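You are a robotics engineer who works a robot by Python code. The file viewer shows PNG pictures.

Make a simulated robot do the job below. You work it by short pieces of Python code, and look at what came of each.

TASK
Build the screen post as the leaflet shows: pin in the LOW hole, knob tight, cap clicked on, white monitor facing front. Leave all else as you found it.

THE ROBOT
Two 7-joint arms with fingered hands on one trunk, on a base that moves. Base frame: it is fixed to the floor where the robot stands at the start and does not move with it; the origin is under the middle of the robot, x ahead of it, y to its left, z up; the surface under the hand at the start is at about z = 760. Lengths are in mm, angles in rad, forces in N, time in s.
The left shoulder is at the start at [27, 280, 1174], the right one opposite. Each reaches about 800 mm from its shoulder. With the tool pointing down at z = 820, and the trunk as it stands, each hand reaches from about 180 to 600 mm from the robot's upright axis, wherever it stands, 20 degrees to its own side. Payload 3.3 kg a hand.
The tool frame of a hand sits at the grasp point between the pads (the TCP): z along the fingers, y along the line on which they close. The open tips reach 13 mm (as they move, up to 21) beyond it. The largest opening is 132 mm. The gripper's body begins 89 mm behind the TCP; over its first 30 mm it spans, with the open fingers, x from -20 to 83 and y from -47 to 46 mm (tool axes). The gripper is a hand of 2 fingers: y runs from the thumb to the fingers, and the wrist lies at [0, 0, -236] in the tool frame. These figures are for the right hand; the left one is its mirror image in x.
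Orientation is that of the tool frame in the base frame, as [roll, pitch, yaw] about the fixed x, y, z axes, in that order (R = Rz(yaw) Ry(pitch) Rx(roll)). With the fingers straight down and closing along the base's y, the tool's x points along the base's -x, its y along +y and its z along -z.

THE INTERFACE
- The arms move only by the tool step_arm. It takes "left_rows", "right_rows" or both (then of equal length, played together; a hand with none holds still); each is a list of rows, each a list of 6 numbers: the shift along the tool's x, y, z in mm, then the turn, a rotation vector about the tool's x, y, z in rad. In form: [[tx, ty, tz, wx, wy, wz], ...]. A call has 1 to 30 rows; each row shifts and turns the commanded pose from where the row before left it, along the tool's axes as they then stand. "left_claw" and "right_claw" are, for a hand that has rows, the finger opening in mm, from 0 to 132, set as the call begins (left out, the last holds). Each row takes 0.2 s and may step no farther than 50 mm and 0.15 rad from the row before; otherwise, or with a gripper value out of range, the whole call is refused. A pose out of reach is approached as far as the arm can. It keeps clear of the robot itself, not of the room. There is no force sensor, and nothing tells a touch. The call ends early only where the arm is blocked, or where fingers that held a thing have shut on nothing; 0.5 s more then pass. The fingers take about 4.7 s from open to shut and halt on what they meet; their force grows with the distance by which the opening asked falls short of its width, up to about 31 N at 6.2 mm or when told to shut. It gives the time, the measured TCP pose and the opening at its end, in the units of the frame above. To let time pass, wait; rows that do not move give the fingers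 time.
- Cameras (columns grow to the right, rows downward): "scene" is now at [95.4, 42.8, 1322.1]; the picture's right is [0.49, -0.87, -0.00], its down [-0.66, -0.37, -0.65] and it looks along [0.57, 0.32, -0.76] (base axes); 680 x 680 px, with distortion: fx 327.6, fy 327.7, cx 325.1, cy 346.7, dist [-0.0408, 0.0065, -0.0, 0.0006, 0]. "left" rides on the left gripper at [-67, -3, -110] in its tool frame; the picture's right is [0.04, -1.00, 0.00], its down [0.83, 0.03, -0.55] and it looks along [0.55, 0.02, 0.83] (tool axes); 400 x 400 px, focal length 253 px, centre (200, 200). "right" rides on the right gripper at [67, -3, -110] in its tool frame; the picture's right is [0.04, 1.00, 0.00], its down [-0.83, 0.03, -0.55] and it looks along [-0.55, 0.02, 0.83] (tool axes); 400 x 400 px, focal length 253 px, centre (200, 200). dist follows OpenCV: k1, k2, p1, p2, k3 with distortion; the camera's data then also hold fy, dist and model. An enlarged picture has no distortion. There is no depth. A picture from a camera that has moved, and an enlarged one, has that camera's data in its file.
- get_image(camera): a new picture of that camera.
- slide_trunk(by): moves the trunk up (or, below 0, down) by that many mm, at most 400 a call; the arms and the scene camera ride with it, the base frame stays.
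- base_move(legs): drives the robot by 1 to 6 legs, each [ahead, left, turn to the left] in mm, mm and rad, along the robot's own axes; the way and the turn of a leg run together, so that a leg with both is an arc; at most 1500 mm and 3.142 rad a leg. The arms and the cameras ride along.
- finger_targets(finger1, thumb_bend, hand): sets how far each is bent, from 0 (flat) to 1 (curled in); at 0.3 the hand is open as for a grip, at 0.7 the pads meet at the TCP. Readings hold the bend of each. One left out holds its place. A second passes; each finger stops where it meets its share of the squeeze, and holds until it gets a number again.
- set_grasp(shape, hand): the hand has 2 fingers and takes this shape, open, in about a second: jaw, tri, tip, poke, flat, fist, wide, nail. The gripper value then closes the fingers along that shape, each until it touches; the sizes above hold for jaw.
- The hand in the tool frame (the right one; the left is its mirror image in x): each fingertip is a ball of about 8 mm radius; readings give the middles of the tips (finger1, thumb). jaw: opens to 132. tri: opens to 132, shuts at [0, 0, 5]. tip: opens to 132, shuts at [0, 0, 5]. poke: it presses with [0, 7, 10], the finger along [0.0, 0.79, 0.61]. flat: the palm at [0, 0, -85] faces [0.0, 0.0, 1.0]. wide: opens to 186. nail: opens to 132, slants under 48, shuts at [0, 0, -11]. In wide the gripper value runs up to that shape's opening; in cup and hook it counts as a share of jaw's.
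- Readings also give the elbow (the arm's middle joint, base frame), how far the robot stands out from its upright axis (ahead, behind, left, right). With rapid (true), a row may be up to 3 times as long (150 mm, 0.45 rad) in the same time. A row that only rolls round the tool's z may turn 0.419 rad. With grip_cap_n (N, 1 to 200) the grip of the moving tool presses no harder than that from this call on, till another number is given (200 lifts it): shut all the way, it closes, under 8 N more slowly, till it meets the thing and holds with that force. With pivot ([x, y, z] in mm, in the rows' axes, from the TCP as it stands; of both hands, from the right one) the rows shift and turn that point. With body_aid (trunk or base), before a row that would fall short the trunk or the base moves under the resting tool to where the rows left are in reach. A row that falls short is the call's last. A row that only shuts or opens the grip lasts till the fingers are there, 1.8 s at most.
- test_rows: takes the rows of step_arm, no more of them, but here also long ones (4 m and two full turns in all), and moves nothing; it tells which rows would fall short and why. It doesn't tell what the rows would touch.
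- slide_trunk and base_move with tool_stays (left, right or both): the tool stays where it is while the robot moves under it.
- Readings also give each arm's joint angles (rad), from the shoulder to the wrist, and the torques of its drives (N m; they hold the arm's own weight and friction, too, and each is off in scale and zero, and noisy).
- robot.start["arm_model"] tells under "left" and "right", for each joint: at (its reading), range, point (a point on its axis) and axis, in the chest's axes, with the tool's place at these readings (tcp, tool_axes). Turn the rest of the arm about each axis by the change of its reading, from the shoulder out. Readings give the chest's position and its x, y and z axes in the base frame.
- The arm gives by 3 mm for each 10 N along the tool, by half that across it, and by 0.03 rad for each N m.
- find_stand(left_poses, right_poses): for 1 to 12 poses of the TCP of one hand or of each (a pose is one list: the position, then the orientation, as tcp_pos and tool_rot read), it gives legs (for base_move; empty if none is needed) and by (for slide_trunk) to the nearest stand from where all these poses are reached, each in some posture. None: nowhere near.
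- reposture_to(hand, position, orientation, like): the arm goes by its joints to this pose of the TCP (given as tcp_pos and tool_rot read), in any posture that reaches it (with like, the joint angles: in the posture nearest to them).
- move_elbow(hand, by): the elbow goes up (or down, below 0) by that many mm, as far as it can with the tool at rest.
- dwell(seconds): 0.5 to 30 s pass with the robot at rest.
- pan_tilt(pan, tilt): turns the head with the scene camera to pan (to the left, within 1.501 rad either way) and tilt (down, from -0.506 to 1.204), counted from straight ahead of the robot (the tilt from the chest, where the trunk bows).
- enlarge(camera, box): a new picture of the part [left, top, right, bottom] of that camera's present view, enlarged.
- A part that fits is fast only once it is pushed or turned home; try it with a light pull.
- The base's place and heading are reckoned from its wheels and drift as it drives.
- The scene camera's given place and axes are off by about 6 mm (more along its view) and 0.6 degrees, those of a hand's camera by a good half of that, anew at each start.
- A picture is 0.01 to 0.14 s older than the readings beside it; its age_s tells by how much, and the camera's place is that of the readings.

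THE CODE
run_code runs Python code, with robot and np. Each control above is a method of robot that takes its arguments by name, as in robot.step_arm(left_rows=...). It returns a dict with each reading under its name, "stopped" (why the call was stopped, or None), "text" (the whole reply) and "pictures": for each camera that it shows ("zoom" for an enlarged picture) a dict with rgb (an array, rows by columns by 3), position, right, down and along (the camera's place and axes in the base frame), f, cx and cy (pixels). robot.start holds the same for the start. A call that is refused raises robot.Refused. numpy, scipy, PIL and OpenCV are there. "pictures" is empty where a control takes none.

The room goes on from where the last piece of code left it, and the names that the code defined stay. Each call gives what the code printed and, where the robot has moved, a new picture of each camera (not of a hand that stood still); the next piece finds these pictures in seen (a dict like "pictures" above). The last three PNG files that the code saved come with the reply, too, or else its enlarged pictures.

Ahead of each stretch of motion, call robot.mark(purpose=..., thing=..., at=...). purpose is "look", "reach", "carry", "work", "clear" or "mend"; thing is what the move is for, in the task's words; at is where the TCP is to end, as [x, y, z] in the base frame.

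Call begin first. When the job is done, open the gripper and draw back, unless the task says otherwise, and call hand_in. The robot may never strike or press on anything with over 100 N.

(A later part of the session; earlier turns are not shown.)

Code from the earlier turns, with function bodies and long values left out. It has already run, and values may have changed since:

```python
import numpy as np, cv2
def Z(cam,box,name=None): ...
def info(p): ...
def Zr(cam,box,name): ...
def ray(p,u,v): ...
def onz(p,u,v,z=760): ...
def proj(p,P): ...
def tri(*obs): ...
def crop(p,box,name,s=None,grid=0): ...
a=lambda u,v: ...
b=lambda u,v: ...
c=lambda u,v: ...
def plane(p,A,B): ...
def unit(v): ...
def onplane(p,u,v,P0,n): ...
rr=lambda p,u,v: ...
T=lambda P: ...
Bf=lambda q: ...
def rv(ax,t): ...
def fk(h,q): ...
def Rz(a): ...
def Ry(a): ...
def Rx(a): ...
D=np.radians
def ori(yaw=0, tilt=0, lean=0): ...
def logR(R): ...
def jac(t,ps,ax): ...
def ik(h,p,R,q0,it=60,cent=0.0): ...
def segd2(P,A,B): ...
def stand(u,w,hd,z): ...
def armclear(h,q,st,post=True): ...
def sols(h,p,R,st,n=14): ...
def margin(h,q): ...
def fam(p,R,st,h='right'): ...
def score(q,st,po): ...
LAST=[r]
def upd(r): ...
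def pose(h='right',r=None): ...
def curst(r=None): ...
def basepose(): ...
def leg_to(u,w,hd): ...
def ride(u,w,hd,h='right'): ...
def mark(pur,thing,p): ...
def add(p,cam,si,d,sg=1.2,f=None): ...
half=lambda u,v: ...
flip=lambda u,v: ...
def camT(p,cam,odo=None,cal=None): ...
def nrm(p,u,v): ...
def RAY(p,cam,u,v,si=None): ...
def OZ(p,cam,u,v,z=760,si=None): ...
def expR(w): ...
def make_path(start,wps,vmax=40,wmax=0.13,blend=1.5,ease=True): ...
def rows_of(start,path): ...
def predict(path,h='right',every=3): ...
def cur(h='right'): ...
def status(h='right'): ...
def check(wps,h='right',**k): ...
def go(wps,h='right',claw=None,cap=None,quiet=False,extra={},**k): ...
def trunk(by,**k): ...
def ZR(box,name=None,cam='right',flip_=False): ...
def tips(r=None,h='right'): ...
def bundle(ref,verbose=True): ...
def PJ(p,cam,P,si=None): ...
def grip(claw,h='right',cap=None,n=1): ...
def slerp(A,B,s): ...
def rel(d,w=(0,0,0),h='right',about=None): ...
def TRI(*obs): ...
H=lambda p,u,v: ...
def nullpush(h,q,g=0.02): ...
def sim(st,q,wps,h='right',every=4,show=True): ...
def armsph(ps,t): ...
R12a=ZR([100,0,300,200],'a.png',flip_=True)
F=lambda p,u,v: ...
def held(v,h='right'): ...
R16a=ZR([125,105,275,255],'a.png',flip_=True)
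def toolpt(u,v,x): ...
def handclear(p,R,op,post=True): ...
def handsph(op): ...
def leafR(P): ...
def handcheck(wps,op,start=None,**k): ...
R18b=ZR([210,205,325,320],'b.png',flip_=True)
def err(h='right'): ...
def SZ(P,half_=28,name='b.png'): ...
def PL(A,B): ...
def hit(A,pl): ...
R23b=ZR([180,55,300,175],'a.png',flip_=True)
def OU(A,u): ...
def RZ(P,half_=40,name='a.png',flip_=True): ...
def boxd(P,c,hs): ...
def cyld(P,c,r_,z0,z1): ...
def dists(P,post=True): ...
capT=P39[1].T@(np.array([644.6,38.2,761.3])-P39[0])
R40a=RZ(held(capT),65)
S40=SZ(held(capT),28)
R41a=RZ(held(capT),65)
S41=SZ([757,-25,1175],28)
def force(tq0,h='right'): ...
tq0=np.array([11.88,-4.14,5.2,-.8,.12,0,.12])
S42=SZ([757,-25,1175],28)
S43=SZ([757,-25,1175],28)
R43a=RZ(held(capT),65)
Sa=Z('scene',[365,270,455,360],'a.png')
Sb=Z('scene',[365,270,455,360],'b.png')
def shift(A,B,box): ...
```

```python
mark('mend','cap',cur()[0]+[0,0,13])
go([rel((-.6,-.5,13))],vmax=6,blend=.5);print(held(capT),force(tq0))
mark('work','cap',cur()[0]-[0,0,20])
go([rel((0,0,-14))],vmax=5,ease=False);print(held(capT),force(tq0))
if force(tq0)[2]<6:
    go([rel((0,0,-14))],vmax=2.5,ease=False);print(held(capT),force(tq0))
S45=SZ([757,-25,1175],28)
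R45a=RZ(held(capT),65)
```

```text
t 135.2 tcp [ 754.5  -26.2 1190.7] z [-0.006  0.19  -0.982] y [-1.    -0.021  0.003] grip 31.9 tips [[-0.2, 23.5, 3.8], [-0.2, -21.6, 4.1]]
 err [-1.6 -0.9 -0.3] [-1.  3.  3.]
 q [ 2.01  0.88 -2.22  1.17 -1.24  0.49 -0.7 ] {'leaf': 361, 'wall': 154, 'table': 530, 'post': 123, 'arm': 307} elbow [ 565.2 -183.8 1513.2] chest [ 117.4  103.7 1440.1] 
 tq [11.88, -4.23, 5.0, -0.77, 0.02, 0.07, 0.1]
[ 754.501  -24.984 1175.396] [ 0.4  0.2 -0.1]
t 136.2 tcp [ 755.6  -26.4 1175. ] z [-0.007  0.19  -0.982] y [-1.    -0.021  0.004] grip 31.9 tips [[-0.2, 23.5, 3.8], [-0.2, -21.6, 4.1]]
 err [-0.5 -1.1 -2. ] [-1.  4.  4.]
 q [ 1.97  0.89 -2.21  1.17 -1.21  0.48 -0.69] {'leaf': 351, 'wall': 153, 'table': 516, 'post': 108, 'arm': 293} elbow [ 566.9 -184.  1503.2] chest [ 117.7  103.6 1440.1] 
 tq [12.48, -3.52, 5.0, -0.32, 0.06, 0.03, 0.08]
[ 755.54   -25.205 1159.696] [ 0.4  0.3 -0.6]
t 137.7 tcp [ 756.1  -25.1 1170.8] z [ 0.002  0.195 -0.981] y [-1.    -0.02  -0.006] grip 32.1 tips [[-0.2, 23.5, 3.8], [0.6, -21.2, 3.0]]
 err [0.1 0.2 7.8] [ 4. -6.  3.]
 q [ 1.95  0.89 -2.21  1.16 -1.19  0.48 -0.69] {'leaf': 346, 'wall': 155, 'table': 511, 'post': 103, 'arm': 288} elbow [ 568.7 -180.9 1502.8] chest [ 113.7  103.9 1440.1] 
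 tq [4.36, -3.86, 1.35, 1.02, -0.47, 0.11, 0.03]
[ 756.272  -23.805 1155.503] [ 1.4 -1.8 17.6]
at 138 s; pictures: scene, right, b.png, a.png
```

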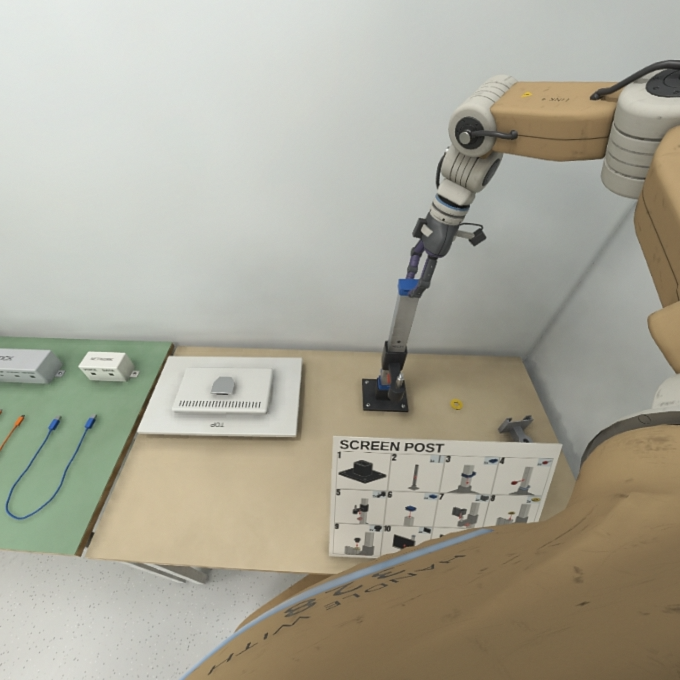

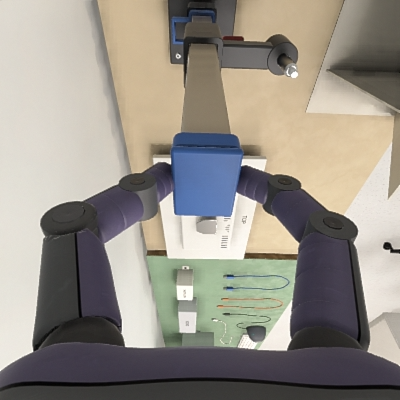

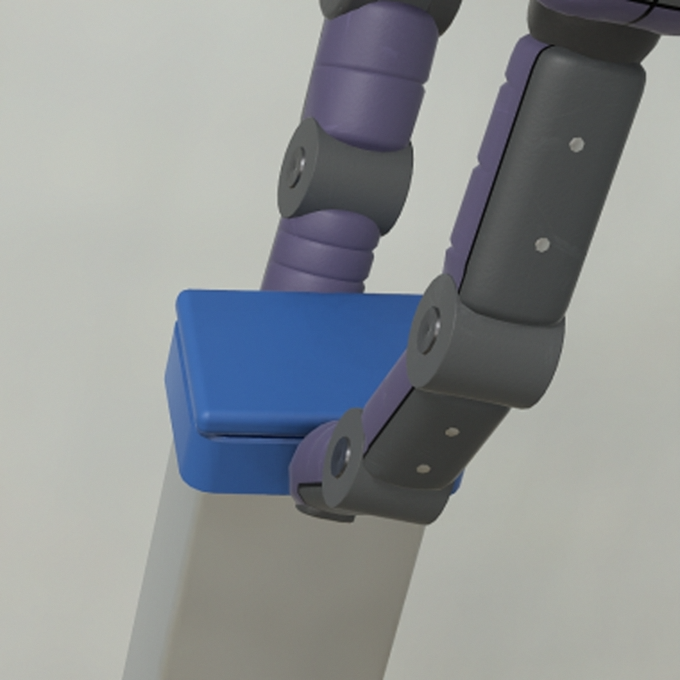

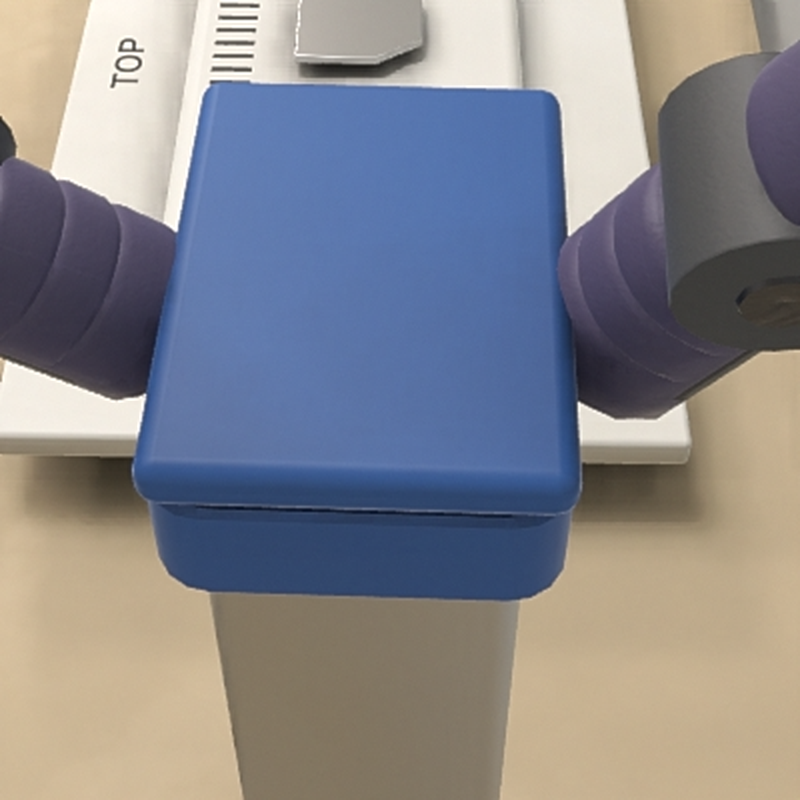

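```python
go([rel((0,0,11.3))],vmax=3,ease=False);print(held(capT),force(tq0))
Sb=Z('scene',[365,270,455,360],'b.png')
for nm,P in [('cap',(738,-6,1168)),('HIGH',(743,-25,1008))]:
    u,v=PJ(Sa,'scene',P).round().astype(int);print(nm,shift(Sa,Sb,(u-30,v-35,u+30,v+35)))
```

```text
t 138.8 tcp [ 755.5  -27.6 1173.8] z [-0.004  0.19  -0.982] y [-1.    -0.018  0.001] grip 31.9 tips [[-0.2, 23.5, 3.8], [0.6, -21.2, 3.0]]
 err [-0.6 -2.3 -0.5] [-1.  1.  1.]
 q [ 1.96  0.9  -2.21  1.17 -1.21  0.47 -0.69] {'leaf': 349, 'wall': 153, 'table': 513, 'post': 106, 'arm': 291} elbow [ 565.8 -184.8 1501.8] chest [ 117.4  104.1 1440. ] 
 tq [11.99, -3.5, 4.74, -0.43, -0.33, 0.11, 0.16]
[ 755.501  -26.438 1158.496] [ 1.4  1.2 -0.8]
cap (np.int64(5), np.int64(2), 0.99)
HIGH (np.int64(2), np.int64(1), 0.98)
at 139 s; pictures: scene, b.png
```

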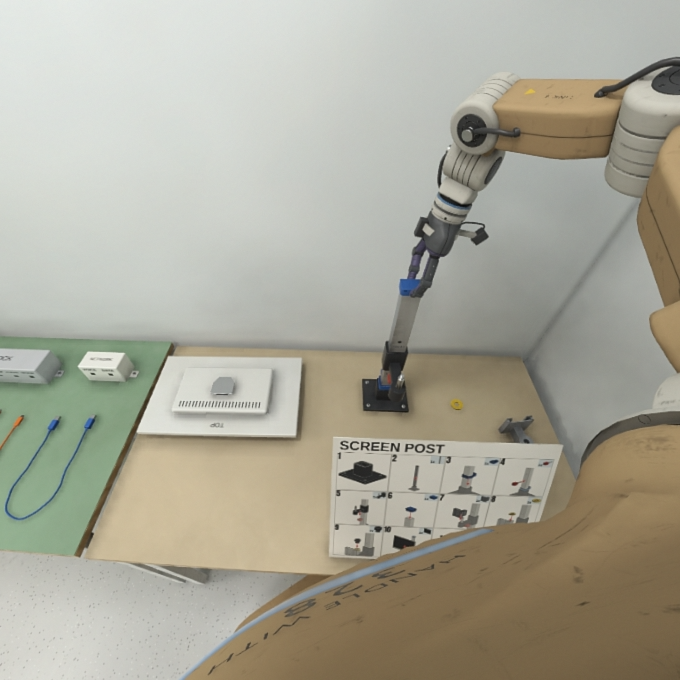

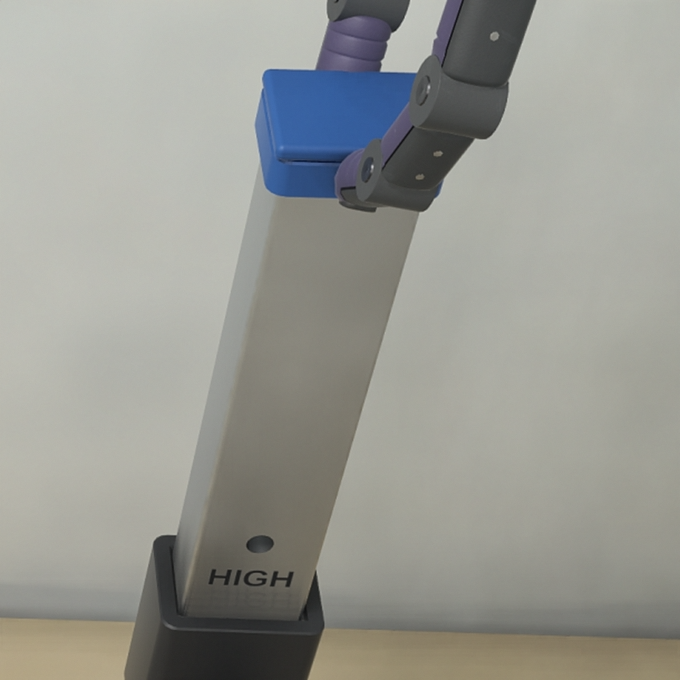

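```python
go([rel((0,.6,1.3))],ease=False);print(held(capT),force(tq0))
Sb=Z('scene',[365,270,455,360],'b.png')
for nm,P in [('cap',(738,-6,1168)),('HIGH',(743,-25,1008))]:
    u,v=PJ(Sa,'scene',P).round().astype(int);print(nm,shift(Sa,Sb,(u-30,v-35,u+30,v+35)))
```

```text
t 139.3 tcp [ 756.   -27.5 1174.3] z [-0.006  0.19  -0.982] y [-1.    -0.019  0.003] grip 31.4 tips [[-0.2, 23.5, 3.8], [0.4, -22.6, 4.1]]
 err [-0.1 -2.8 -1.3] [-1.  3.  1.]
 q [ 1.96  0.89 -2.21  1.17 -1.21  0.47 -0.69] {'leaf': 350, 'wall': 152, 'table': 514, 'post': 107, 'arm': 292} elbow [ 567.4 -185.8 1500.6] chest [ 118.4  103.1 1440.4] 
 tq [13.78, -4.91, 6.22, -0.68, 0.02, 0.49, 0.1]
[ 755.963  -26.352 1158.996] [ 1.9 -0.1 -5.1]
cap (np.int64(4), np.int64(0), 0.98)
HIGH (np.int64(2), np.int64(0), 0.97)
at 139 s; pictures: scene, b.png
```

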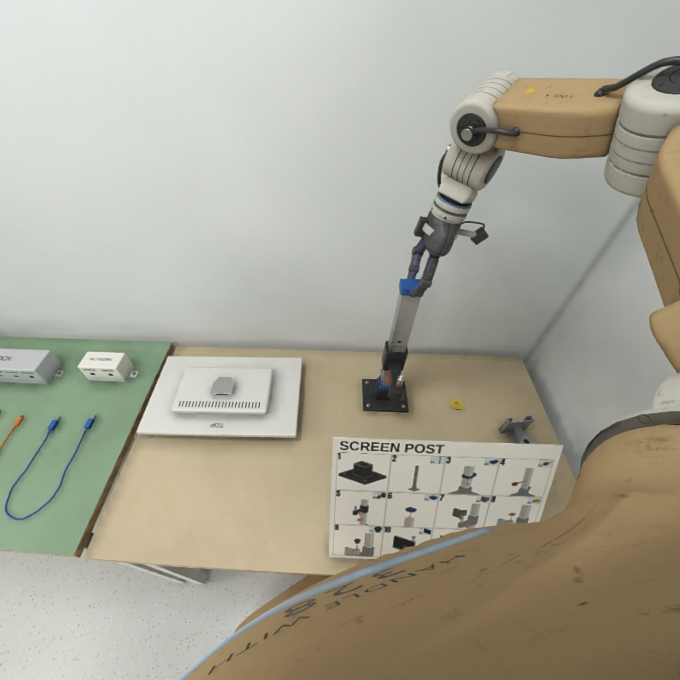

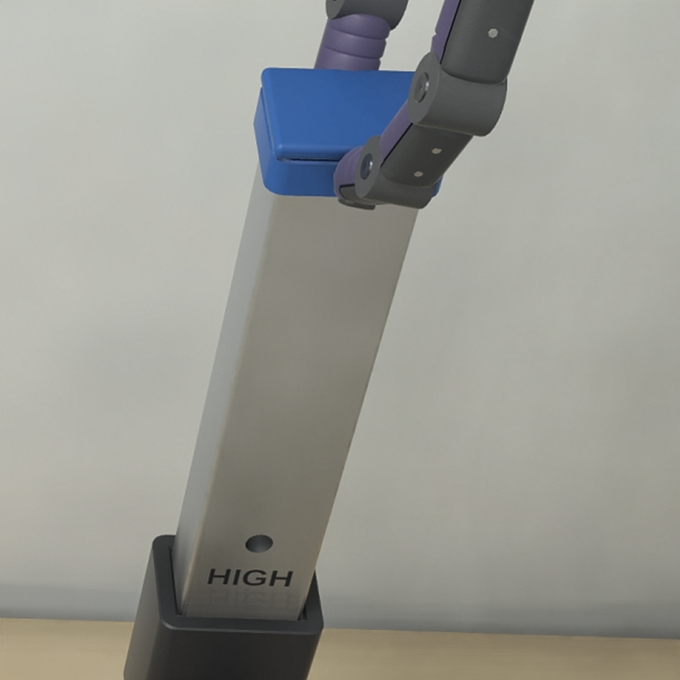

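```python
go([rel((0,.5,-4))],vmax=2,ease=False);print(force(tq0))
mark('clear','cap',(750,-60,1215))
grip(52)
bc=np.array([615.6,-380.3,0]);hd_=np.array([np.cos(D(10.3)),np.sin(D(10.3)),0]);Rh=ori(10.3,0);Gh=bc+29*hd_+[0,0,789]
Rh1=ori(181.4,0);Ph1=np.array([660.2-29,-27.6,1040])
wps=[rel((0,-6,35)),((715,-180,1170),ori(65,8)),((655,-365,940),Rh),(Gh+[0,0,55],Rh)]
handcheck(wps,52);check(wps+[(Gh,Rh)])
q1=sim(curst(),LAST[0]['right_joint angles'],wps+[(Gh,Rh)],show=False)
wps2=[(Gh+[0,0,70],Rh),((650,-250,980),ori(95,0)),((635,-110,1045),Rh1),(Ph1,Rh1),(Ph1-[0,0,66],Rh1)]
sim(curst(),q1,wps2);handcheck(wps2,22,start=(Gh,Rh))
```

```text
t 140.2 tcp [ 755.1  -25.3 1173.6] z [-0.004  0.192 -0.981] y [-1.    -0.018  0.001] grip 31.4 tips [[-0.2, 23.5, 3.8], [-0.1, -21.0, 3.6]]
 err [-1.  -1.1  2. ] [1. 1. 1.]
 q [ 1.96  0.89 -2.2   1.17 -1.2   0.47 -0.69] {'leaf': 348, 'wall': 154, 'table': 512, 'post': 105, 'arm': 290} elbow [ 567.9 -181.1 1504.6] chest [ 116.6  104.5 1440.4] 
 tq [10.64, -4.44, 4.47, -0.44, -0.08, 0.26, 0.08]
[ 1.2 -0.5  2.6]
t 141.1 tcp [ 755.4  -26.  1171.1] z [-0.006  0.19  -0.982] y [-1.    -0.019  0.003] grip 51.5 tips [[1.1, 34.3, 4.4], [0.2, -35.1, 5.3]]
 err [-0.7 -1.8 -0.5] [-1.  3.  1.]
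 q [ 1.96  0.89 -2.2   1.17 -1.2   0.47 -0.69] {'leaf': 348, 'wall': 154, 'table': 512, 'post': 104, 'arm': 289} elbow [ 565.5 -183.6 1501. ] chest [ 116.9  104.6 1440.3] 
 tq [12.38, -3.58, 5.13, -0.86, 0.06, 0.03, 0.09]
hand {'leaf': (90, 16), 'wall': (74, 17), 'table': (68, 17), 'post': (10, 0), 'arm': (175, 0)}
20 rows
3 True [ 749.  -54. 1194.] [ 2.04  0.96 -2.21  1.22 -1.28  0.44 -0.65] {'leaf': 360, 'wall': 160, 'table': 533, 'post': 129, 'arm': 311} [ 561. -206. 1509.]
6 True [ 721. -156. 1173.] [ 2.16  1.29 -2.22  1.43 -1.38  0.24 -0.48] {'leaf': 323, 'wall': 170, 'table': 512, 'post': 158, 'arm': 311} [ 525. -289. 1483.]
9 True [ 697. -236. 1100.] [ 2.08  1.49 -2.29  1.43 -1.27  0.11 -0.29] {'leaf': 251, 'wall': 131, 'table': 440, 'post': 185, 'arm': 288} [ 494. -329. 1445.]
12 True [ 674. -307. 1012.] [ 1.8   1.48 -2.47  1.28 -0.89  0.21 -0.01] {'leaf': 177, 'wall': 130, 'table': 353, 'post': 239, 'arm': 281} [ 493. -329. 1428.]
15 True [ 653. -364.  917.] [ 1.13  1.25 -2.49  0.94 -0.25  0.48  0.55] {'leaf': 132, 'wall': 106, 'table': 258, 'post': 274, 'arm': 295} [ 517. -292. 1374.]
17 False [ 646. -374.  844.] [ 0.5   0.93 -2.3   0.3   0.16  0.75  0.94] {'leaf': 110, 'wall': 100, 'table': 186, 'post': 282, 'arm': 289} [ 478. -258. 1264.]
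18 False [ 644. -375.  814.] [ 0.46  0.89 -2.3   0.3   0.14  0.78  0.94] {'leaf': 82, 'wall': 111, 'table': 165, 'post': 281, 'arm': 278} [ 471. -252. 1252.]
19 False [ 644. -375.  795.] [ 0.44  0.86 -2.29  0.3   0.13  0.75  0.94] {'leaf': 69, 'wall': 117, 'table': 153, 'post': 281, 'arm': 273} [ 467. -248. 1246.]
20 False [ 644. -375.  789.] [ 0.44  0.85 -2.29  0.3   0.12  0.74  0.94] {'leaf': 65, 'wall': 119, 'table': 150, 'post': 281, 'arm': 272} [ 465. -247. 1244.]
right hand would fall short: row 18, 19, 20 (row 18: the arm is stretched; short by 31.0 mm and 0.0 rad; the last pose is in reach with the trunk moved by -150.0 mm; with body_aid the robot looks for a place from which the rows are in reach)
right fingertips at the last pose, as now bent (base frame): [[568.0, -448.0, 783.0], [569.0, -517.0, 783.0]]
  worst {'leaf': 67, 'wall': 97, 'table': 152, 'post': 136, 'arm': 268} fails 2 margin 0.07 end [ 0.4   0.86 -2.33  0.27  0.32  0.65  1.1 ]
  4 True [ 645. -351.  882.] [ 0.97  1.15 -2.49  0.86 -0.1   0.47  0.43] {'leaf': 115, 'wall': 120, 'table': 224, 'post': 266, 'arm': 277} [ 519. -275. 1345.]
  8 True [ 647. -308.  924.] [ 1.31  1.28 -2.47  1.19 -0.44  0.28 -0.25] {'leaf': 117, 'wall': 162, 'table': 265, 'post': 231, 'arm': 245} [ 521. -292. 1393.]
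  12 True [ 649. -265.  966.] [ 1.48  1.38 -2.31  1.39 -0.75  0.11 -0.81] {'leaf': 135, 'wall': 151, 'table': 307, 'post': 196, 'arm': 219} [ 512. -308. 1414.]
  16 True [ 647. -219.  994.] [ 1.58  1.38 -2.24  1.55 -0.91  0.01 -1.21] {'leaf': 149, 'wall': 153, 'table': 336, 'post': 159, 'arm': 194} [ 514. -307. 1422.]
  20 True [ 642. -172. 1016.] [ 1.66  1.33 -2.22  1.67 -1.01 -0.04 -1.57] {'leaf': 159, 'wall': 166, 'table': 358, 'post': 124, 'arm': 175} [ 525. -293. 1430.]
  24 True [ 636. -124. 1039.] [ 1.73  1.23 -2.22  1.77 -1.07 -0.04 -1.91] {'leaf': 171, 'wall': 189, 'table': 380, 'post': 97, 'arm': 168} [ 541. -271. 1441.]
  28 True [ 631.  -28. 1014.] [ 1.6   0.91 -2.18  1.68 -0.99 -0.04 -1.81] {'leaf': 150, 'wall': 273, 'table': 355, 'post': 74, 'arm': 122} [ 575. -185. 1430.]
  29 True [631. -28. 974.] [ 1.49  0.86 -2.19  1.58 -0.89 -0.06 -1.85] {'leaf': 124, 'wall': 272, 'table': 315, 'post': 70, 'arm': 83} [ 576. -172. 1407.]
  worst {'leaf': 100, 'wall': 98, 'table': 180, 'post': 70, 'arm': 83} fails 0 margin 0.05 end [ 1.49  0.86 -2.19  1.58 -0.89 -0.06 -1.85]
hand {'leaf': (86, 0), 'wall': (81, 0), 'table': (20, 0), 'post': (22, 28), 'arm': (22, 29)}
at 141 s; pictures: scene, right
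```

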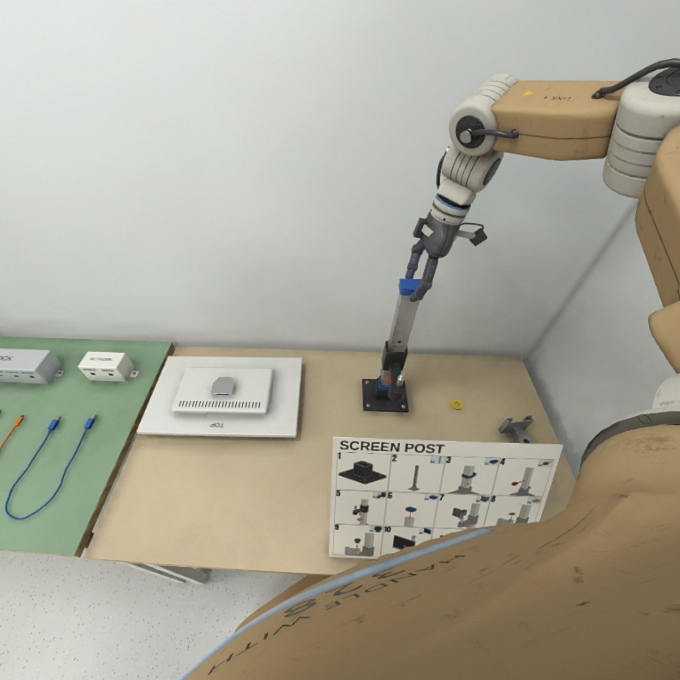

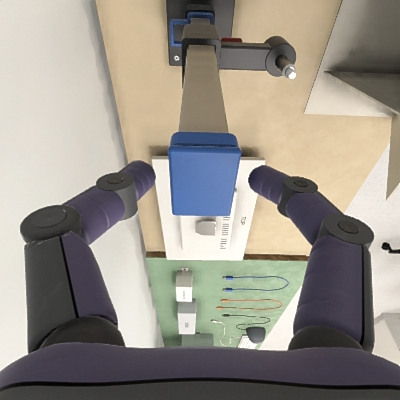

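```python
mark('reach','head',Gh)
go([rel((0,-6,35)),((715,-180,1160),ori(65,8)),(Gh+[0,0,145],Rh)],vmax=38)
trunk(-90);status()
R46a=RZ(Gh,75);S46=SZ([670,-27,970],30)
```

```text
t 145.0 tcp [ 644.1 -376.7  934.5] z [-0.     0.003 -1.   ] y [-0.181  0.983  0.003] grip 51.6 tips [[1.1, 34.3, 4.4], [0.2, -35.1, 5.3]]
 err [-0.  -1.6  0.5] [3. 0. 2.]
 q [ 1.04  1.37 -2.19  0.99 -0.48  0.43  0.34] {'leaf': 133, 'wall': 89, 'table': 275, 'post': 292, 'arm': 317} elbow [ 499.1 -311.2 1385.2] chest [ 116.6  101.4 1439.6] 
 tq [3.85, 6.75, 1.87, -1.9, -0.15, 0.03, 0.12]
t 146.6 tcp [ 642.8 -377.1  843.1] z [-0.     0.003 -1.   ] y [-0.183  0.983  0.003] grip 51.6 tips [[1.1, 34.3, 4.4], [0.2, -35.1, 5.3]]
 q [ 0.53  1.37 -1.4   0.91 -0.74  0.33  0.09] {'leaf': 119, 'wall': 90, 'table': 185, 'post': 286, 'arm': 300} elbow [ 489.2 -318.4 1279.8] chest [ 117.   102.  1350.4] 
 tq [4.05, 12.17, 2.75, -1.41, -0.13, 0.04, 0.02]
at 147 s; pictures: scene, right, left, a.png, b.png
```

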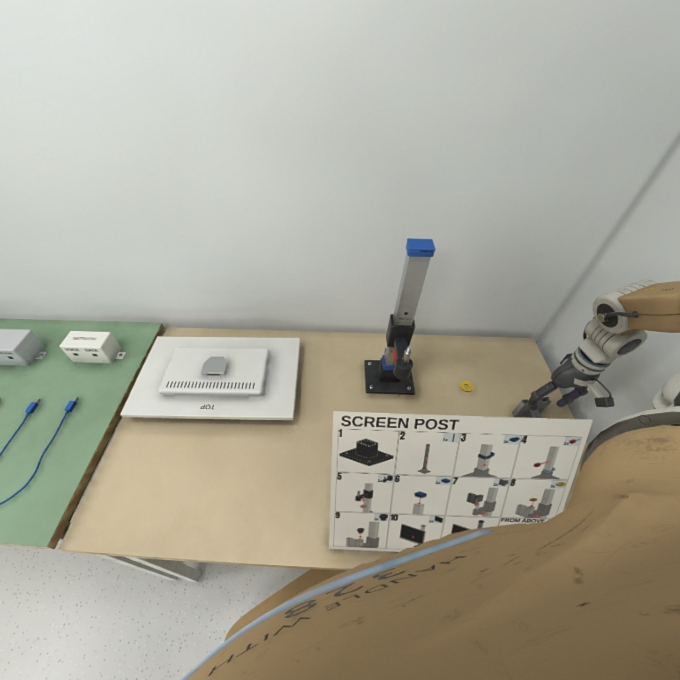

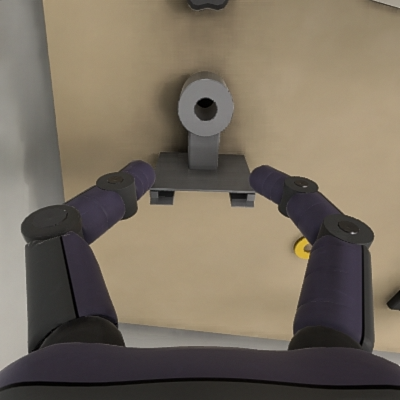

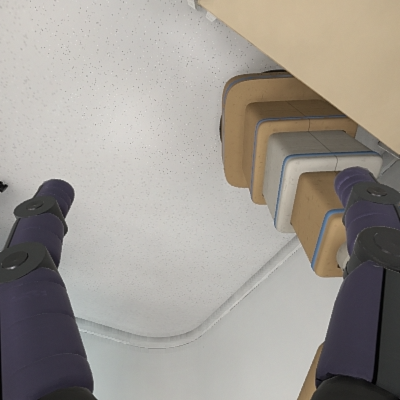

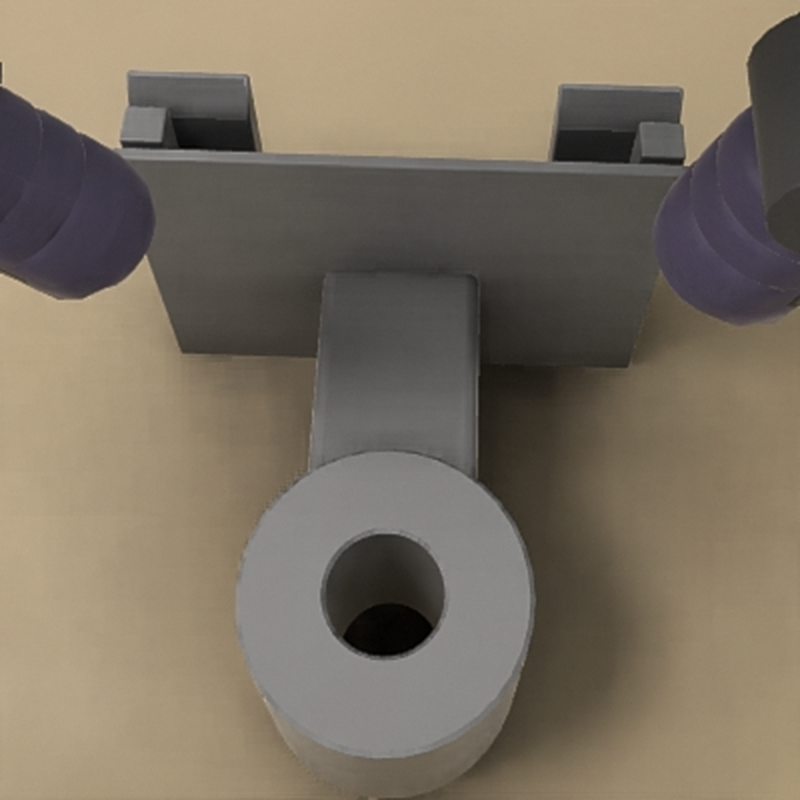

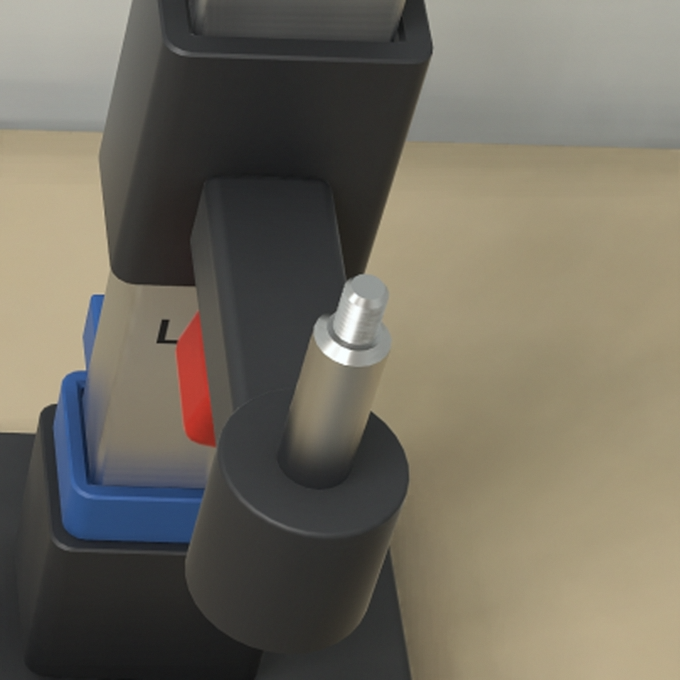

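```python
print('barrel',TRI(F(R46a,384,594),F(R23b,476,482),F(R18b,359,333)),'neck',TRI(F(R46a,402,273),F(R23b,413,207),F(R18b,273,262)))
print('plate',[OZ(*F(R46a,*uv),819.3) for uv in [(121,159),(685,178),(121,149),(685,167),(128,71),(248,74),(560,84),(684,88)]])
print('rail',[OZ(*F(R46a,*uv),816.5) for uv in [(166,108),(163,144),(640,123),(641,159)]],TRI(F(R46a,166,108),F(R12a,248,500)),TRI(F(R46a,248,74),F(R12a,386,429)),TRI(F(R46a,250,120),F(R12a,385,515)))
print('stud',OZ(S46,'scene',367,287,997.5))
bc=OZ(*F(R46a,384,594),796)*[1,1,0];Gh=bc+29*hd_+[0,0,789];print(bc)
go([(Gh,Rh)],vmax=18,blend=.7,claw=44)
print(pose()[0]-Gh)
grip(0,cap=200);P47=pose()
R47a=ZR([115,95,295,275],'a.png',flip_=True)
```

```text
barrel (array([ 616.1, -380.3,  795.8]), 0.92) neck (array([ 659.9, -372.1,  792.3]), 0.95)
plate [array([ 655.2, -337.3,  819.3]), array([ 668. , -406.3,  819.3]), array([ 656.6, -336.8,  819.3]), array([ 669.6, -406.1,  819.3]), array([ 668.2, -333.5,  819.3]), array([ 671.2, -349. ,  819.3]), array([ 678.6, -388.9,  819.3]), array([ 681.5, -404.6,  819.3])]
rail [array([ 665.5, -339.2,  816.5]), array([ 660.1, -340.7,  816.5]), array([ 676.8, -399.9,  816.5]), array([ 671.4, -400.7,  816.5])] (array([ 663.6, -340.6,  818.7]), 0.64) (array([ 669.7, -349.9,  820.6]), 0.67) (array([ 666.2, -350.5,  815.5]), 0.53)
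stud [660.1 -26.9 997.5]
[ 616.8 -379.9    0. ]
t 148.0 tcp [ 647.3 -374.4  789.5] z [-0.003  0.004 -1.   ] y [-0.183  0.983  0.005] grip 42.6 tips [[0.3, 29.5, 5.1], [0.5, -29.9, 3.8]]
 err [2.  0.3 0.5] [4. 3. 4.]
 q [ 0.54  1.08 -1.54  0.46 -0.66  0.51  0.04] {'leaf': 92, 'wall': 92, 'table': 132, 'post': 267, 'arm': 276} elbow [ 495.8 -269.5 1210.2] chest [ 117.3  102.4 1350.3] 
 tq [5.31, 11.55, 1.63, -2.15, -0.09, -0.01, 0.12]
[2.012 0.337 0.5  ]
t 149.5 tcp [ 646.5 -373.5  790.2] z [-0.     0.003 -1.   ] y [-0.183  0.983  0.003] grip 17.2 tips [[0.9, 17.0, 5.2], [-0.2, -14.9, 4.1]]
 err [1.1 1.2 1.2] [3. 0. 4.]
 q [ 0.54  1.09 -1.52  0.47 -0.66  0.5   0.04] {'leaf': 92, 'wall': 93, 'table': 131, 'post': 267, 'arm': 276} elbow [ 496.8 -271.1 1212.9] chest [ 117.4  102.1 1350.3] 
 tq [4.47, 12.64, 1.93, -1.53, -0.2, -0.08, 0.07]
at 150 s; pictures: scene, right, a.png
```

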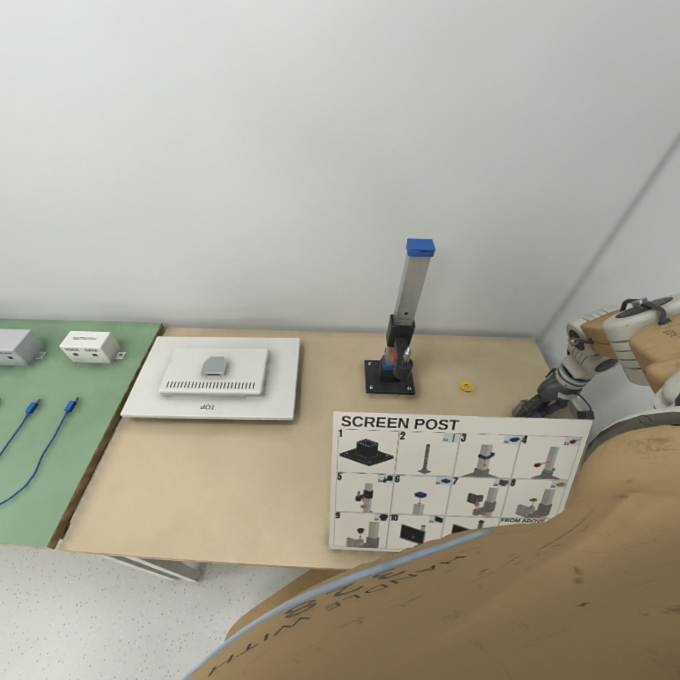

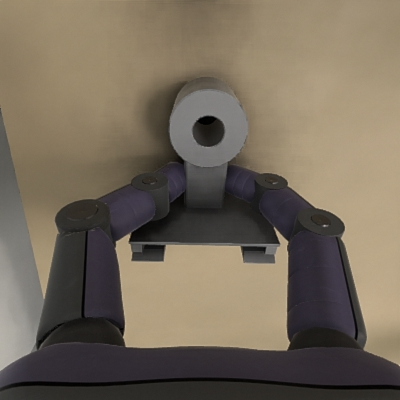

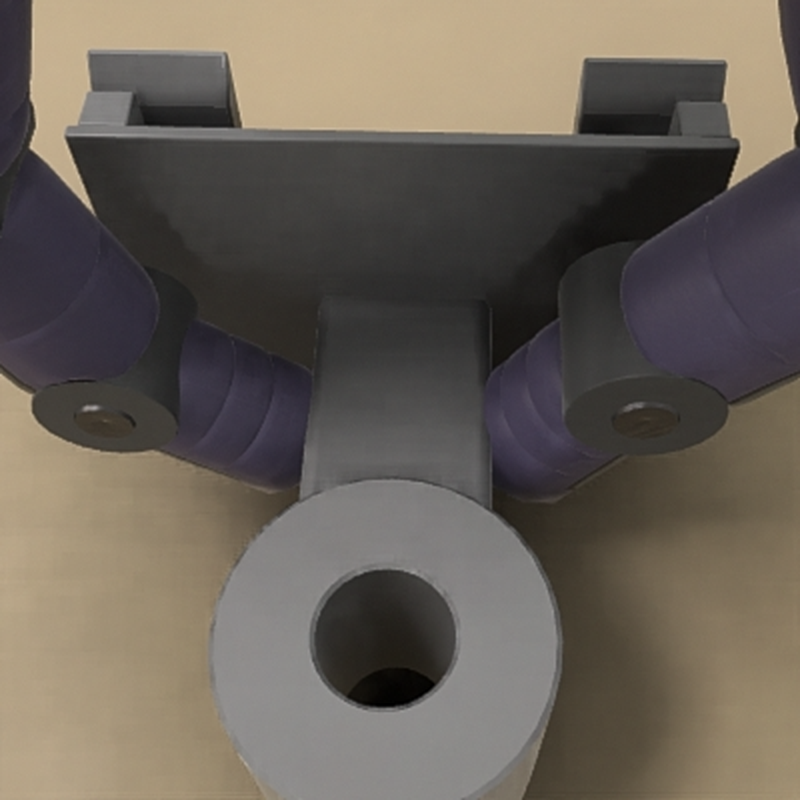

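```python
bt=OZ(*F(R47a,386,638),796);print(bt,[OZ(*F(R47a,*uv),819.3) for uv in [(66,136),(739,149)]])
barT=P47[1].T@(bt*[1,1,0]+[0,0,761]-P47[0])
Ph1=np.array([660.1,-26.9,1008])-Rh1@barT;print(Ph1)
wps2=[rel((0,0,70)),((648,-250,980),ori(95,0)),((633,-110,1045),Rh1),(Ph1,Rh1)]
handcheck(wps2+[(Ph1-[0,0,62],Rh1)],20);check(wps2+[(Ph1-[0,0,62],Rh1)])
```

```text
[ 616.6 -377.8  796. ] [array([ 655.3, -333.2,  819.3]), array([ 669.4, -404.5,  819.3])]
[ 629.919  -26.455 1037.203]
hand {'leaf': (86, 0), 'wall': (82, 0), 'table': (20, 0), 'post': (23, 28), 'arm': (22, 30)}
32 rows
3 True [ 645. -372.  840.] [ 0.5   1.35 -1.34  0.9  -0.77  0.3   0.05] {'leaf': 117, 'wall': 98, 'table': 181, 'post': 278, 'arm': 292} [ 490. -321. 1272.]
6 True [ 646. -346.  887.] [ 0.59  1.5  -1.31  1.2  -0.87  0.18 -0.16] {'leaf': 115, 'wall': 120, 'table': 228, 'post': 261, 'arm': 273} [ 482. -340. 1314.]
9 True [ 647. -313.  918.] [ 0.68  1.56 -1.26  1.38 -0.99  0.09 -0.46] {'leaf': 116, 'wall': 114, 'table': 260, 'post': 238, 'arm': 249} [ 478. -345. 1330.]
12 True [ 647. -281.  950.] [ 0.75  1.58 -1.18  1.51 -1.14  0.03 -0.74] {'leaf': 126, 'wall': 113, 'table': 291, 'post': 210, 'arm': 228} [ 477. -347. 1339.]
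15 True [ 647. -249.  978.] [ 0.83  1.56 -1.11  1.61 -1.3  -0.02 -1.01] {'leaf': 140, 'wall': 115, 'table': 320, 'post': 183, 'arm': 211} [ 480. -344. 1340.]
18 True [ 644. -214.  997.] [ 0.9   1.51 -1.05  1.7  -1.42 -0.06 -1.27] {'leaf': 148, 'wall': 124, 'table': 338, 'post': 155, 'arm': 192} [ 489. -336. 1334.]
21 True [ 640. -178. 1013.] [ 1.63  1.46 -1.76  1.8  -1.44 -0.03 -1.49] {'leaf': 156, 'wall': 138, 'table': 355, 'post': 130, 'arm': 177} [ 504. -322. 1347.]
24 True [ 636. -143. 1030.] [ 1.84  1.37 -1.96  1.86 -1.44  0.02 -1.72] {'leaf': 165, 'wall': 156, 'table': 371, 'post': 108, 'arm': 169} [ 520. -303. 1362.]
27 True [ 633.  -93. 1042.] [ 1.88  1.22 -1.98  1.9  -1.42  0.06 -1.86] {'leaf': 171, 'wall': 190, 'table': 383, 'post': 85, 'arm': 159} [ 542. -270. 1376.]
30 True [ 630.  -28. 1000.] [ 1.73  1.   -1.99  1.81 -1.27  0.01 -1.76] {'leaf': 139, 'wall': 250, 'table': 341, 'post': 74, 'arm': 108} [ 570. -209. 1365.]
32 True [630. -26. 975.] [ 1.66  0.98 -2.01  1.78 -1.2  -0.03 -1.78] {'leaf': 124, 'wall': 256, 'table': 316, 'post': 72, 'arm': 84} [ 572. -204. 1354.]
every row is in reach
right fingertips at the last pose, as now bent (base frame): [[615.0, -151.0, 970.0], [620.0, -120.0, 971.0]]
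at 150 s; pictures: scene
```

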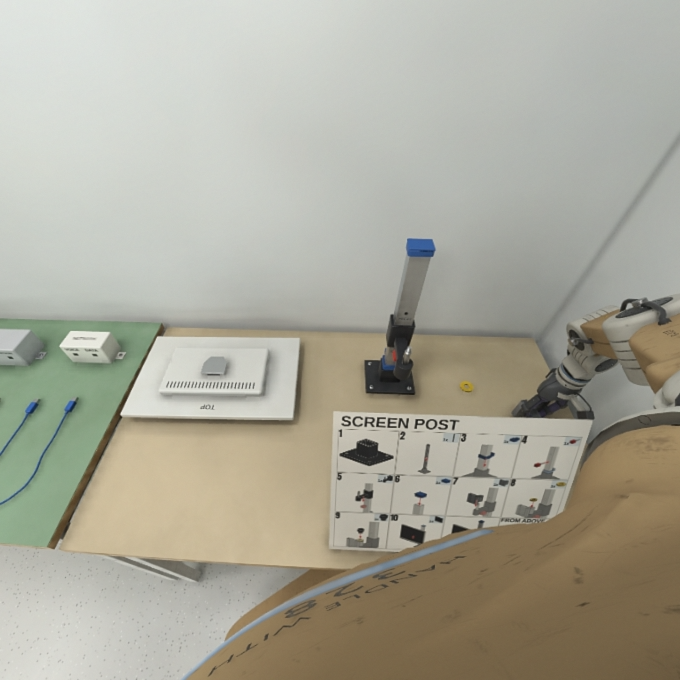

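```python
Rh1=ori(180.8,0);Ph1=np.array([660.1,-26.9,1008])-Rh1@barT
wps2=[rel((0,0,45)),((655,-245,875),ori(85,0)),((640,-125,975),ori(160,0)),(Ph1+[0,-45,0],Rh1)]
handcheck(wps2,20);check(wps2,wmax=.145)
mark('carry','head',Ph1-[0,0,62])
go(wps2,wmax=.145,blend=1.2)
R48a=ZR([115,95,295,275],'c.png',flip_=True)
R48b=RZ([660,-27,990],45);S48=SZ([655,-45,1010],35)
```

```text
hand {'leaf': (80, 10), 'wall': (82, 0), 'table': (19, 0), 'post': (30, 27), 'arm': (35, 24)}
25 rows
3 True [ 646. -367.  827.] [ 0.52  1.3  -1.37  0.86 -0.74  0.3   0.01] {'leaf': 114, 'wall': 104, 'table': 168, 'post': 273, 'arm': 286} [ 492. -314. 1261.]
6 True [ 649. -327.  849.] [ 0.62  1.38 -1.39  1.11 -0.81  0.17 -0.27] {'leaf': 109, 'wall': 137, 'table': 190, 'post': 243, 'arm': 249} [ 493. -323. 1286.]
9 True [ 652. -285.  862.] [ 0.73  1.39 -1.41  1.26 -0.89  0.06 -0.6 ] {'leaf': 112, 'wall': 139, 'table': 204, 'post': 208, 'arm': 210} [ 497. -320. 1292.]
12 True [ 654. -242.  879.] [ 0.83  1.38 -1.41  1.38 -0.99 -0.03 -0.93] {'leaf': 116, 'wall': 145, 'table': 221, 'post': 171, 'arm': 172} [ 504. -315. 1296.]
15 True [ 650. -203.  910.] [ 0.94  1.38 -1.39  1.54 -1.13 -0.1  -1.22] {'leaf': 117, 'wall': 147, 'table': 252, 'post': 138, 'arm': 140} [ 508. -312. 1305.]
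18 True [ 645. -163.  943.] [ 1.05  1.35 -1.36  1.66 -1.28 -0.14 -1.49] {'leaf': 121, 'wall': 156, 'table': 284, 'post': 109, 'arm': 120} [ 516. -303. 1309.]
21 True [ 639. -120.  982.] [ 1.37  1.29 -1.58  1.78 -1.39 -0.1  -1.72] {'leaf': 135, 'wall': 175, 'table': 323, 'post': 88, 'arm': 117} [ 533. -284. 1327.]
24 True [ 631.  -75. 1033.] [ 1.77  1.18 -1.88  1.89 -1.43  0.03 -1.82] {'leaf': 163, 'wall': 203, 'table': 374, 'post': 80, 'arm': 147} [ 550. -256. 1367.]
25 True [ 630.  -71. 1037.] [ 1.78  1.17 -1.87  1.89 -1.44  0.04 -1.83] {'leaf': 166, 'wall': 206, 'table': 378, 'post': 80, 'arm': 150} [ 551. -254. 1369.]
every row is in reach
right fingertips at the last pose, as now bent (base frame): [[607.0, -196.0, 1032.0], [612.0, -164.0, 1033.0]]
t 155.0 tcp [ 632.7  -71.6 1037.3] z [ 0.001  0.002 -1.   ] y [ 0.011 -1.    -0.002] grip 17.2 tips [[0.9, 17.0, 5.2], [-0.2, -14.9, 4.1]]
 err [ 2.8 -0.5  0.1] [ 2. -1. -3.]
 q [ 1.76  1.19 -1.83  1.9  -1.46  0.04 -1.84] {'leaf': 166, 'wall': 202, 'table': 380, 'post': 82, 'arm': 152} elbow [ 544.6 -252.8 1366.9] chest [ 117.1  103.9 1347. ] 
 tq [9.29, -1.62, 6.53, 0.37, -0.23, 0.04, 0.11]
at 155 s; pictures: scene, right, c.png, a.png, b.png
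```

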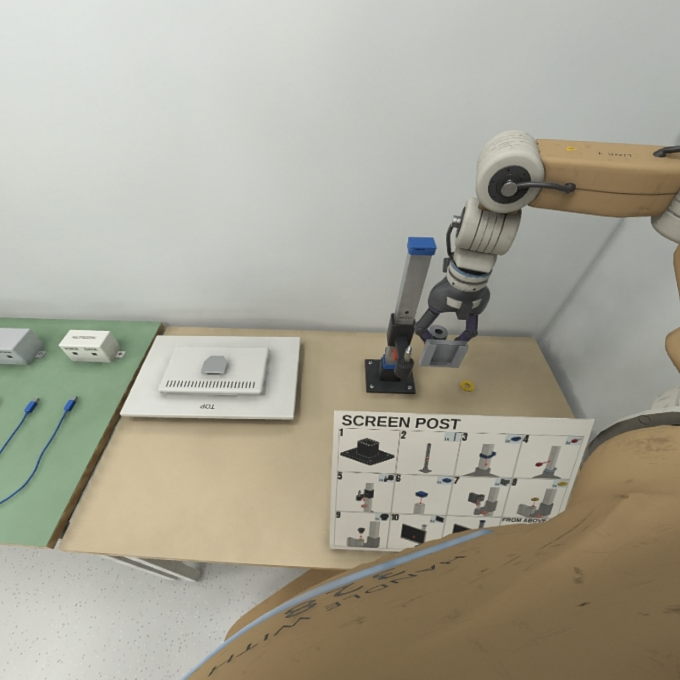

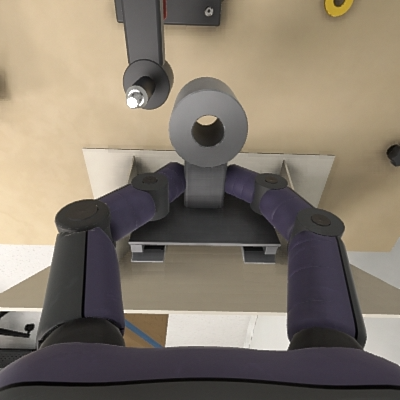

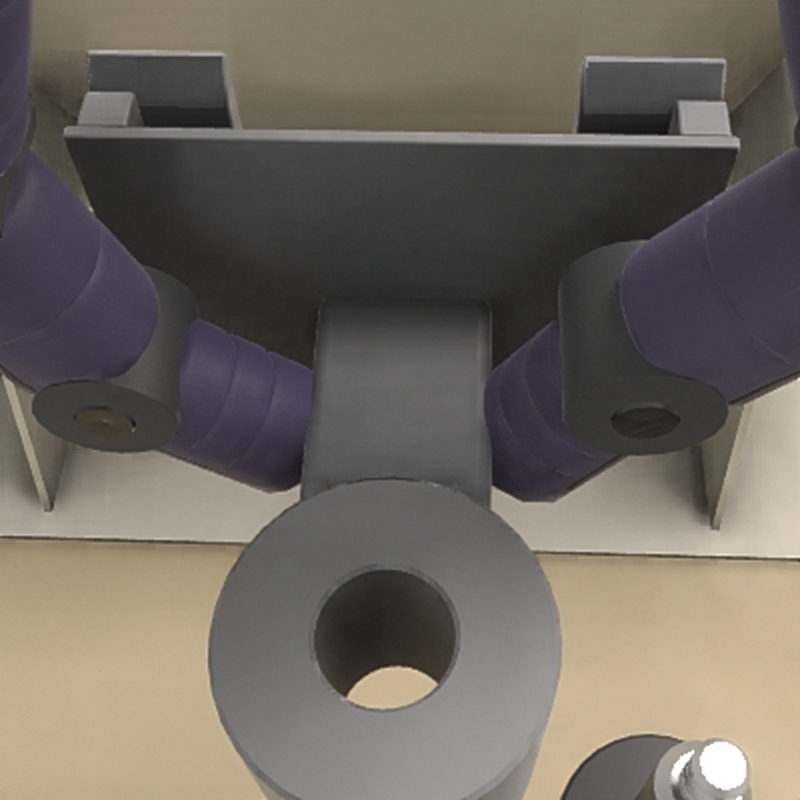

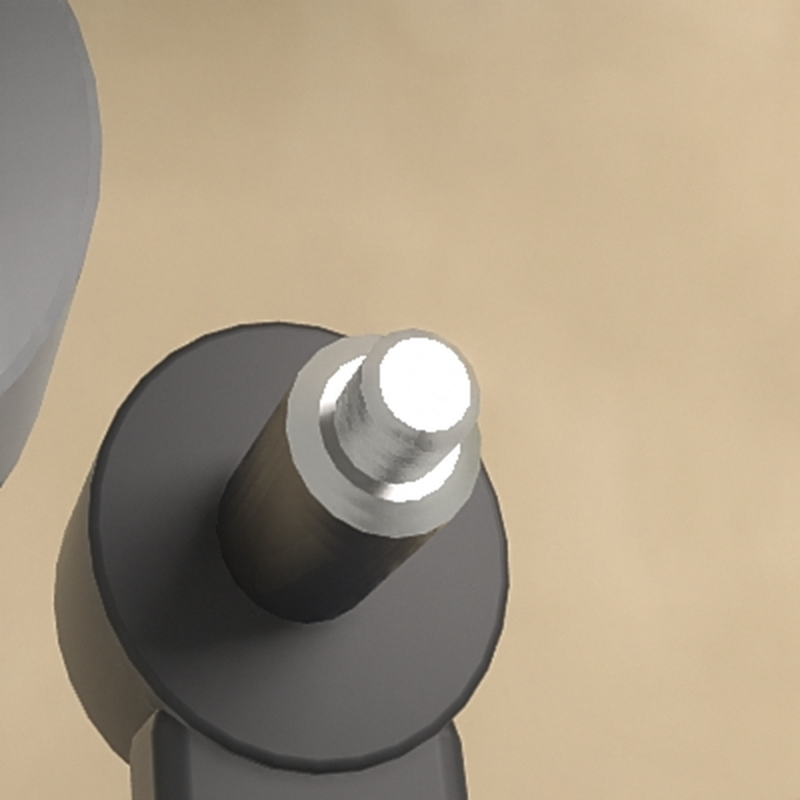

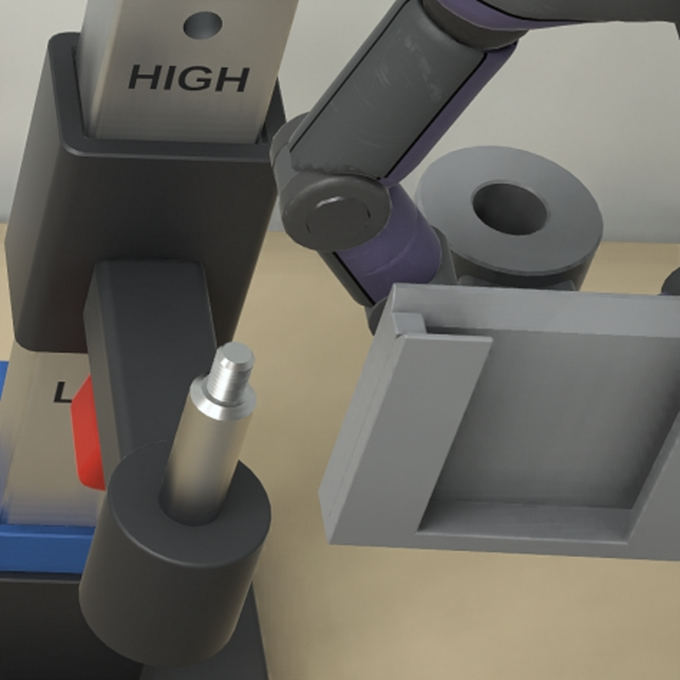

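```python
stud,e1=TRI(F(R48b,425,384),(S48,'scene',237,352));bar,e2=TRI(F(R48a,386,638),(S48,'scene',510,208));print(stud,e1,bar,e2,held(barT))
print('boss',TRI(F(R48b,299,543),(S48,'scene',190,502)),'shoulder',TRI(F(R48b,384,436),(S48,'scene',223,398)))
print('lip inner top',TRI(F(R48a,585,58),(S48,'scene',492,337)),'plate top L',TRI(F(R48a,739,147),(S48,'scene',393,284)),'lip outer',TRI(F(R48a,725,60),(S48,'scene',399,334)))
S48c=SZ([610,-72,1040],35,'a.png')
```

```text
[660.5 -27.  997.6] 0.19 [ 660.6  -71.2 1043.4] 0.41 [ 662.949  -72.43  1008.125]
boss (array([661.9, -26.7, 946.2]), 0.29) shoulder (array([660.7, -26.8, 982.8]), 0.31)
lip inner top (array([ 602.5,  -52.1, 1068.6]), 0.25) plate top L (array([ 614.8,  -36.4, 1068.2]), 0.27) lip outer (array([ 602.1,  -36.2, 1068.5]), 0.25)
at 155 s; pictures: a.png
```

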